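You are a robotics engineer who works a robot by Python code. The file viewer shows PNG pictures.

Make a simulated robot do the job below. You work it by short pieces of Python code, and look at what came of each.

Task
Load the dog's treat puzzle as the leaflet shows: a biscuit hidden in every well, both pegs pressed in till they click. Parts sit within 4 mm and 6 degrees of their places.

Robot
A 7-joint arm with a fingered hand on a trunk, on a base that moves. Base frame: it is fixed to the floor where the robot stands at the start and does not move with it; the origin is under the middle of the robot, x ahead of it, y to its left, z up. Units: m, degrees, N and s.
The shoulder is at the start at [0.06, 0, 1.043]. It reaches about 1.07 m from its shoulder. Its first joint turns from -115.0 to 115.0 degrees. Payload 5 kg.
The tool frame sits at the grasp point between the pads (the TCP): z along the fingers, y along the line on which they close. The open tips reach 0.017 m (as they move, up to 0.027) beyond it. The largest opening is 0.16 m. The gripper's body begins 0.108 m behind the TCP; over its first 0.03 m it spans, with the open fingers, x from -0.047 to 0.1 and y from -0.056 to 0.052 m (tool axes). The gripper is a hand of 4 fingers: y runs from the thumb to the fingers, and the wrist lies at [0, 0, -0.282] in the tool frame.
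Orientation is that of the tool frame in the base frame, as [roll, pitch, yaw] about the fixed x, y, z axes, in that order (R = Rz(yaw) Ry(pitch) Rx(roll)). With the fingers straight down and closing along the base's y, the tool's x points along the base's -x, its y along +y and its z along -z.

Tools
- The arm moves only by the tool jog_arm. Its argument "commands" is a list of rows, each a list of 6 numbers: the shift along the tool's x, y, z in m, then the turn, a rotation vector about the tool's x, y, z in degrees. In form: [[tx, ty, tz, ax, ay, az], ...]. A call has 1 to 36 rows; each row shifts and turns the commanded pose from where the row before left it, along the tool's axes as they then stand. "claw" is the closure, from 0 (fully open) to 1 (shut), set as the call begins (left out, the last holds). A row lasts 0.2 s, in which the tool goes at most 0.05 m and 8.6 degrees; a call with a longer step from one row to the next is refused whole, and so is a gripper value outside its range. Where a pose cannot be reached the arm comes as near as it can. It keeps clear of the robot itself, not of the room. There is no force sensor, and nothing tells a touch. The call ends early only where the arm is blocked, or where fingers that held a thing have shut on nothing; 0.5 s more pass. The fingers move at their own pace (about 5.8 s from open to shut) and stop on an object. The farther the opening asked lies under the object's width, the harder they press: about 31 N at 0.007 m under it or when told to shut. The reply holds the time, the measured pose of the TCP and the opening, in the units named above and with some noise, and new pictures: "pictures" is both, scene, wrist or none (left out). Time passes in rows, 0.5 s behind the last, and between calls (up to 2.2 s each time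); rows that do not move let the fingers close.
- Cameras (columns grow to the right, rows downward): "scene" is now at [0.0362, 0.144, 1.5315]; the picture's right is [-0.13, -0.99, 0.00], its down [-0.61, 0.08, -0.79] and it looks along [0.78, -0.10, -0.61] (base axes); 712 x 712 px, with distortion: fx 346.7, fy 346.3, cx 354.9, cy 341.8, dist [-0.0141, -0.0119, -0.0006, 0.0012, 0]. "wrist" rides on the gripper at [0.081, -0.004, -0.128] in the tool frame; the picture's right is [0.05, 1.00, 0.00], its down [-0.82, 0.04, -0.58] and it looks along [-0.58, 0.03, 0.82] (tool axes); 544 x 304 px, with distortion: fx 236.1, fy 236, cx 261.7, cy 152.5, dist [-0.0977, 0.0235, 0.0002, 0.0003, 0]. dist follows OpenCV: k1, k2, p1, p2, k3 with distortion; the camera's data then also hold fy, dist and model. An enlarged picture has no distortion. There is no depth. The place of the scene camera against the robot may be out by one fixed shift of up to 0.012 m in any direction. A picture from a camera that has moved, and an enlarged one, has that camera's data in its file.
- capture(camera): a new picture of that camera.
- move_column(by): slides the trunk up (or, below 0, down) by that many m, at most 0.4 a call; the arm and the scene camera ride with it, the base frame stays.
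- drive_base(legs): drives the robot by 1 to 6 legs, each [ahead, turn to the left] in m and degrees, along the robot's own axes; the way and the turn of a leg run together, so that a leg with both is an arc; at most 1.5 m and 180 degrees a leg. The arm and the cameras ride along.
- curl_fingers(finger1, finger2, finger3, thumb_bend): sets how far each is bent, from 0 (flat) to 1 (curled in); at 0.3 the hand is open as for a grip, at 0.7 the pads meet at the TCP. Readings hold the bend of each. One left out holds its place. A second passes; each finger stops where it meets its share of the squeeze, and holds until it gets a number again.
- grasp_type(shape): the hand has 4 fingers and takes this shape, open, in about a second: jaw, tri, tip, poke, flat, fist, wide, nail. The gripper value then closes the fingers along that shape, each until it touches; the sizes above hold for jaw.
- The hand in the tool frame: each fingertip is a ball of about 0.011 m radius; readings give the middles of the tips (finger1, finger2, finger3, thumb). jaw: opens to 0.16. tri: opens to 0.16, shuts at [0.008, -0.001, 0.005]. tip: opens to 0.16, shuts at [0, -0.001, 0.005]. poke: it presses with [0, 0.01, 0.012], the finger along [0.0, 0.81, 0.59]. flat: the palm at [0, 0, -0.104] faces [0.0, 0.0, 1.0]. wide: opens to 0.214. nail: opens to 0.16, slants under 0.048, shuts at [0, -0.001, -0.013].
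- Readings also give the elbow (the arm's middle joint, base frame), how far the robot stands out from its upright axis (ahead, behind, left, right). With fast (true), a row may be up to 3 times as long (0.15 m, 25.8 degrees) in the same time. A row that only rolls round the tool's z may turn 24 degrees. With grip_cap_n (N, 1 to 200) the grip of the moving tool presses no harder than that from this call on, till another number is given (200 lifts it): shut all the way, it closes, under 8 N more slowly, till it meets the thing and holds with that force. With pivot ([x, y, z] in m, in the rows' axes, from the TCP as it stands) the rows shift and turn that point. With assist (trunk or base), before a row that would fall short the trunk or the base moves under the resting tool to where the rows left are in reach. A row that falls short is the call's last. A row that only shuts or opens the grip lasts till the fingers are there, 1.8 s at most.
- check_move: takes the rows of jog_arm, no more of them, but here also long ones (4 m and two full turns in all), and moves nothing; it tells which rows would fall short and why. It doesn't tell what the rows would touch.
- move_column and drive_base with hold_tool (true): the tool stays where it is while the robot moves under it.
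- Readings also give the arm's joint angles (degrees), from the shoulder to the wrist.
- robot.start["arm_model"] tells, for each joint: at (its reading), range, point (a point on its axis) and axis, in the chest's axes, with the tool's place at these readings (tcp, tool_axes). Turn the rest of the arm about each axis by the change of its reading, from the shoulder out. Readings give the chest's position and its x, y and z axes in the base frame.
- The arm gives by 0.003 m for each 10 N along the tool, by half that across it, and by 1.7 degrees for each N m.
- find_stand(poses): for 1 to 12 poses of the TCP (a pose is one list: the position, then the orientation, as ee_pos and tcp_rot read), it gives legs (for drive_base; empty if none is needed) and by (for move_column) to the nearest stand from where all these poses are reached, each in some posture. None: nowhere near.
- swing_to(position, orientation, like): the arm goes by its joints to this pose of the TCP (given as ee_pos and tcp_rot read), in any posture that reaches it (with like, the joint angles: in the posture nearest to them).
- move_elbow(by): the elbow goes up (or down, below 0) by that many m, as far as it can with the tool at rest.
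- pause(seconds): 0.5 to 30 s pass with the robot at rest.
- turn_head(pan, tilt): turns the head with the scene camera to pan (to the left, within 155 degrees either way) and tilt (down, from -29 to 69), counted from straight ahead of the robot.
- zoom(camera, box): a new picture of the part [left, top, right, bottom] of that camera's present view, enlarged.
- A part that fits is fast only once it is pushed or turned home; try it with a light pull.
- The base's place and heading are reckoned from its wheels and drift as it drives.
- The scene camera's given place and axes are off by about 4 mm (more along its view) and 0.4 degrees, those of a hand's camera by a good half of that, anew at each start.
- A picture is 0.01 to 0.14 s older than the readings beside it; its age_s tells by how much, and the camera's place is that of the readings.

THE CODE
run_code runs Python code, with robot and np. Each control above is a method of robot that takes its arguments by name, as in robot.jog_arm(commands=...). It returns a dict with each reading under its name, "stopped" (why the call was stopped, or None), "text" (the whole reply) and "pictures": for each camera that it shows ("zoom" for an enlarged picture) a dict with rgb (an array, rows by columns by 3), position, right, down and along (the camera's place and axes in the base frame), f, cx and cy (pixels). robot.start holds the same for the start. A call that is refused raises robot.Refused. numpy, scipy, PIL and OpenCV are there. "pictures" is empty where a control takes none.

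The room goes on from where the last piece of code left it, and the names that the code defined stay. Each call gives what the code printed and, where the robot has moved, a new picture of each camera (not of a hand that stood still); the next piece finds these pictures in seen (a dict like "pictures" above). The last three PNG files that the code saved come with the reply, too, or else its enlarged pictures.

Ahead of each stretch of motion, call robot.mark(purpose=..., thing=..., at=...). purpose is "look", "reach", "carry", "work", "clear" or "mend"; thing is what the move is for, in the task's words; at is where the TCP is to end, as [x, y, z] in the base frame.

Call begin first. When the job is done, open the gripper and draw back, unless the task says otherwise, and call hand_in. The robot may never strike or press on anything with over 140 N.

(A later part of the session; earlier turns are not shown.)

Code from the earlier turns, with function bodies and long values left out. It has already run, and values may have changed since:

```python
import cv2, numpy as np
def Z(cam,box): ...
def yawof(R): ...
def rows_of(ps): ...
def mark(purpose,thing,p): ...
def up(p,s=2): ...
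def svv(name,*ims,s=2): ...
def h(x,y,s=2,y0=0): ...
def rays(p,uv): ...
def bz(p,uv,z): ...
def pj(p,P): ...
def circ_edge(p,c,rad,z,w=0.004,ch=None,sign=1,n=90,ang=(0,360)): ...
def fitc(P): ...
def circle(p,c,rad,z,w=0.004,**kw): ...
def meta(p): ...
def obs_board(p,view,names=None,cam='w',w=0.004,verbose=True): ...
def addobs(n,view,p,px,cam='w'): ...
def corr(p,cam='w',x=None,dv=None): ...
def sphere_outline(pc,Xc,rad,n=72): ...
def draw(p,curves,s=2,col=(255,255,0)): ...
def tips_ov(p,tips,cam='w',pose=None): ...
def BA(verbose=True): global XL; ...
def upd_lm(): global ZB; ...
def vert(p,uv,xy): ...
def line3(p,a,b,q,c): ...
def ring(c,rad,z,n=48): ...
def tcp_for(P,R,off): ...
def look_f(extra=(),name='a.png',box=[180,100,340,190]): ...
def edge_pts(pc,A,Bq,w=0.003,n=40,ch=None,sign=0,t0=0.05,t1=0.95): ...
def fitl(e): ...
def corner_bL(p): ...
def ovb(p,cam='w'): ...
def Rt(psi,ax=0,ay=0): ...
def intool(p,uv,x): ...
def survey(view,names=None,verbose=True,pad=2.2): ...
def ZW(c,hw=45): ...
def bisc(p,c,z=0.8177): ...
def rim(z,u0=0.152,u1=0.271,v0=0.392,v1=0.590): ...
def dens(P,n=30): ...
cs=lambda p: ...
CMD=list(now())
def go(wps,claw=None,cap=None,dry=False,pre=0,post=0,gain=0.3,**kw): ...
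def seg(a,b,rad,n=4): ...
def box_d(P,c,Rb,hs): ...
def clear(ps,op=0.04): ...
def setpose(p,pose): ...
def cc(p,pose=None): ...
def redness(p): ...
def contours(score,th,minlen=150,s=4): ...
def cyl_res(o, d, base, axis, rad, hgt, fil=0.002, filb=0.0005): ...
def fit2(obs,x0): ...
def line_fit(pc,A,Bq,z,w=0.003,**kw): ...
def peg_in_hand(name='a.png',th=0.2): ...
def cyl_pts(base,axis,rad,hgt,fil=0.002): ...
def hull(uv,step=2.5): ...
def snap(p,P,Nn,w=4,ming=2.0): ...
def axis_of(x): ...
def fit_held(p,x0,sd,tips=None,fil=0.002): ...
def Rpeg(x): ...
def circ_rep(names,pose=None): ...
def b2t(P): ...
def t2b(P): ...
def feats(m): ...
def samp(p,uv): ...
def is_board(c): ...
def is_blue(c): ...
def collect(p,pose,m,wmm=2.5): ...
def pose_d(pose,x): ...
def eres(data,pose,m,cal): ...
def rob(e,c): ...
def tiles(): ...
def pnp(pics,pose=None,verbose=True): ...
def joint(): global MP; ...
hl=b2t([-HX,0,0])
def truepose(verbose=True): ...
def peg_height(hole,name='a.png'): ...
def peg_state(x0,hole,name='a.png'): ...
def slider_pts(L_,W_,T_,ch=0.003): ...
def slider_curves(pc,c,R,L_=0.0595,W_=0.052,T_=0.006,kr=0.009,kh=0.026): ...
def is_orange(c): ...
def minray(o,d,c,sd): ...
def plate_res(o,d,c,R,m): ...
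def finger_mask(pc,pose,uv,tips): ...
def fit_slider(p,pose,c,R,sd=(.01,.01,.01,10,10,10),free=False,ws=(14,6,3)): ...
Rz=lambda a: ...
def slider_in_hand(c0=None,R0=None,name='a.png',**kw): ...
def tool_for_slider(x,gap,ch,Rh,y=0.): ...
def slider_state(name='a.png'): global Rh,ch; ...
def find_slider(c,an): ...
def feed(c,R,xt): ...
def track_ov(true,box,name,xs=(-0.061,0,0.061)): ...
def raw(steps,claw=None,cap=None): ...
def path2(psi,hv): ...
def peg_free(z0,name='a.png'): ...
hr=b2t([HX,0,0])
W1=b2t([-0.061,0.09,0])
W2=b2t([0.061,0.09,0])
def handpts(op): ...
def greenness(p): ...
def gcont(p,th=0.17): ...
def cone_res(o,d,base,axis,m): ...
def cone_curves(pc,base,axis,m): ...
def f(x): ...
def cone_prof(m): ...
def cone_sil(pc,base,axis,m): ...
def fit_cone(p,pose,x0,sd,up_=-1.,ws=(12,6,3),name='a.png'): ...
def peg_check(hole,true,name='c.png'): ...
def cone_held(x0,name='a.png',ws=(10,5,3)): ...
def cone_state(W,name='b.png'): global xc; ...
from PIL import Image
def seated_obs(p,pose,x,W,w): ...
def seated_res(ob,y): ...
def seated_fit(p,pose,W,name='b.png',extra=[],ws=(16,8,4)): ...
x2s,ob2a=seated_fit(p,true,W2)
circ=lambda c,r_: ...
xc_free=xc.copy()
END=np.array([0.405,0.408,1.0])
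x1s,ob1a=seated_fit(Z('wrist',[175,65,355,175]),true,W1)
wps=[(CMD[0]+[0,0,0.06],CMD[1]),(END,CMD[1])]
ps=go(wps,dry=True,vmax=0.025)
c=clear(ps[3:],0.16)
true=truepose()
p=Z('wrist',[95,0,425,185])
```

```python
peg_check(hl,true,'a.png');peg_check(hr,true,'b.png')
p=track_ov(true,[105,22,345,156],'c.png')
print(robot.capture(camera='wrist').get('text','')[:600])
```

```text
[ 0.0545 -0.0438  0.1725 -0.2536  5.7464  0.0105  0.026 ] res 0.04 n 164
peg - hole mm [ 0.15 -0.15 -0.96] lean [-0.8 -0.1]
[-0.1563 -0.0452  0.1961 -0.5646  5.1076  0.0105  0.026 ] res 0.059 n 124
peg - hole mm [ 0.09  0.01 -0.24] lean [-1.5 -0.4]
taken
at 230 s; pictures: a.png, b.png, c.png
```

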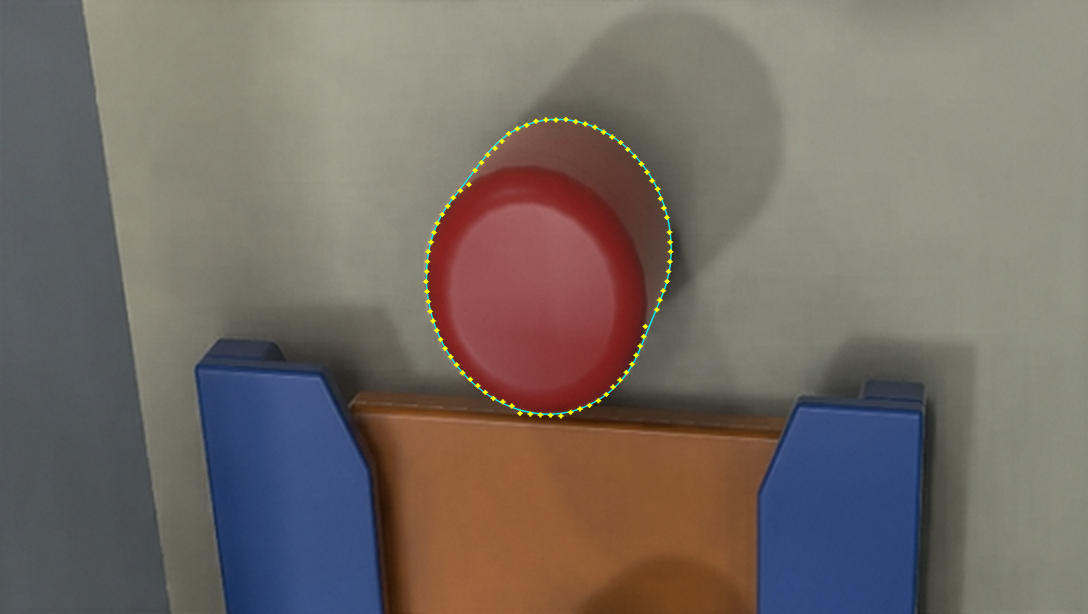

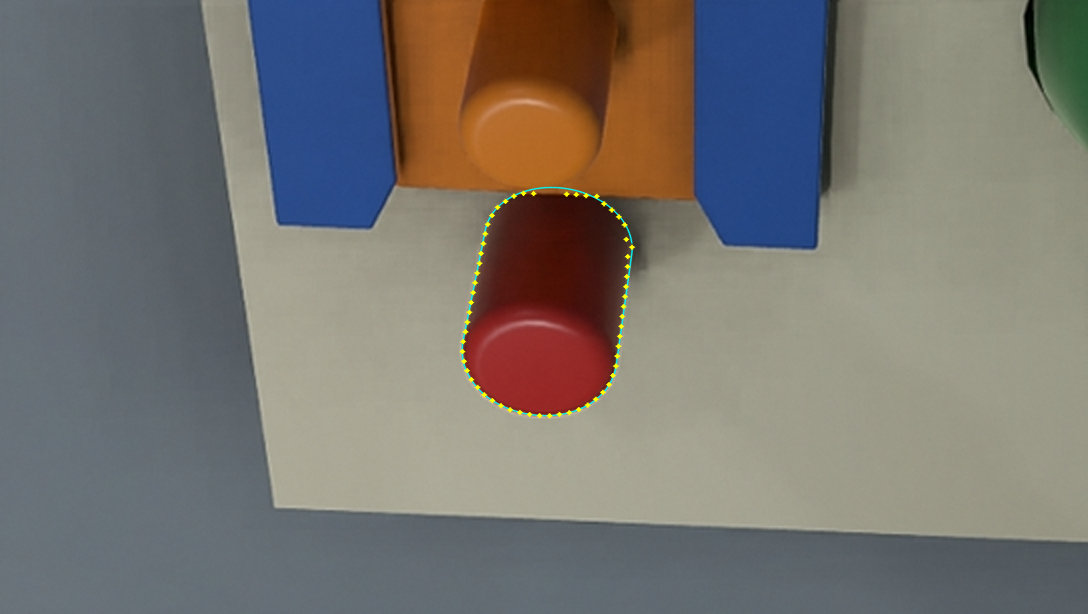

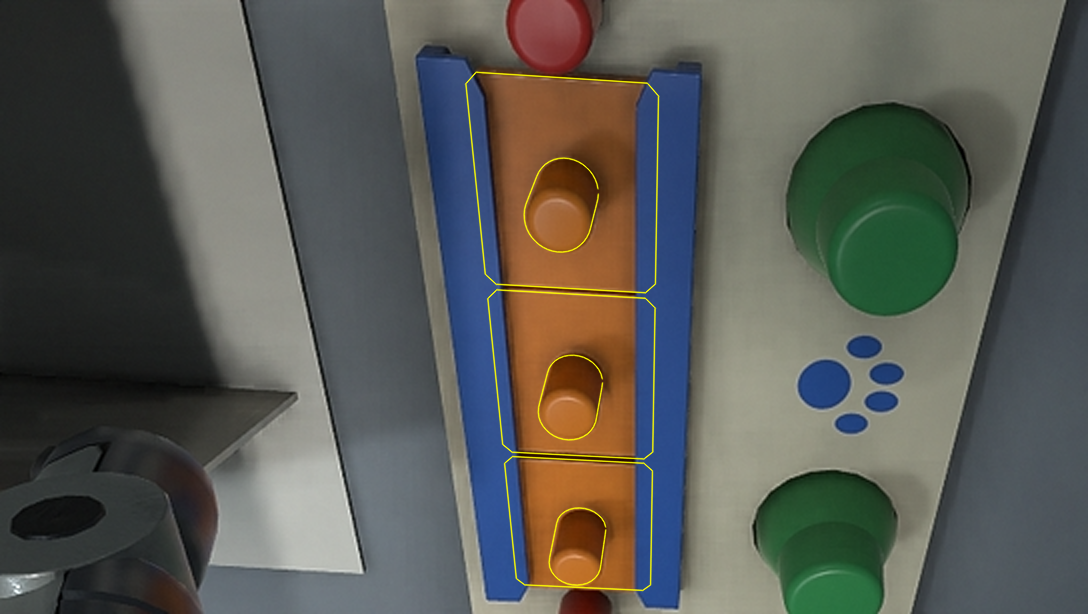

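Request:
hand_in()

```text
Handed in.
```

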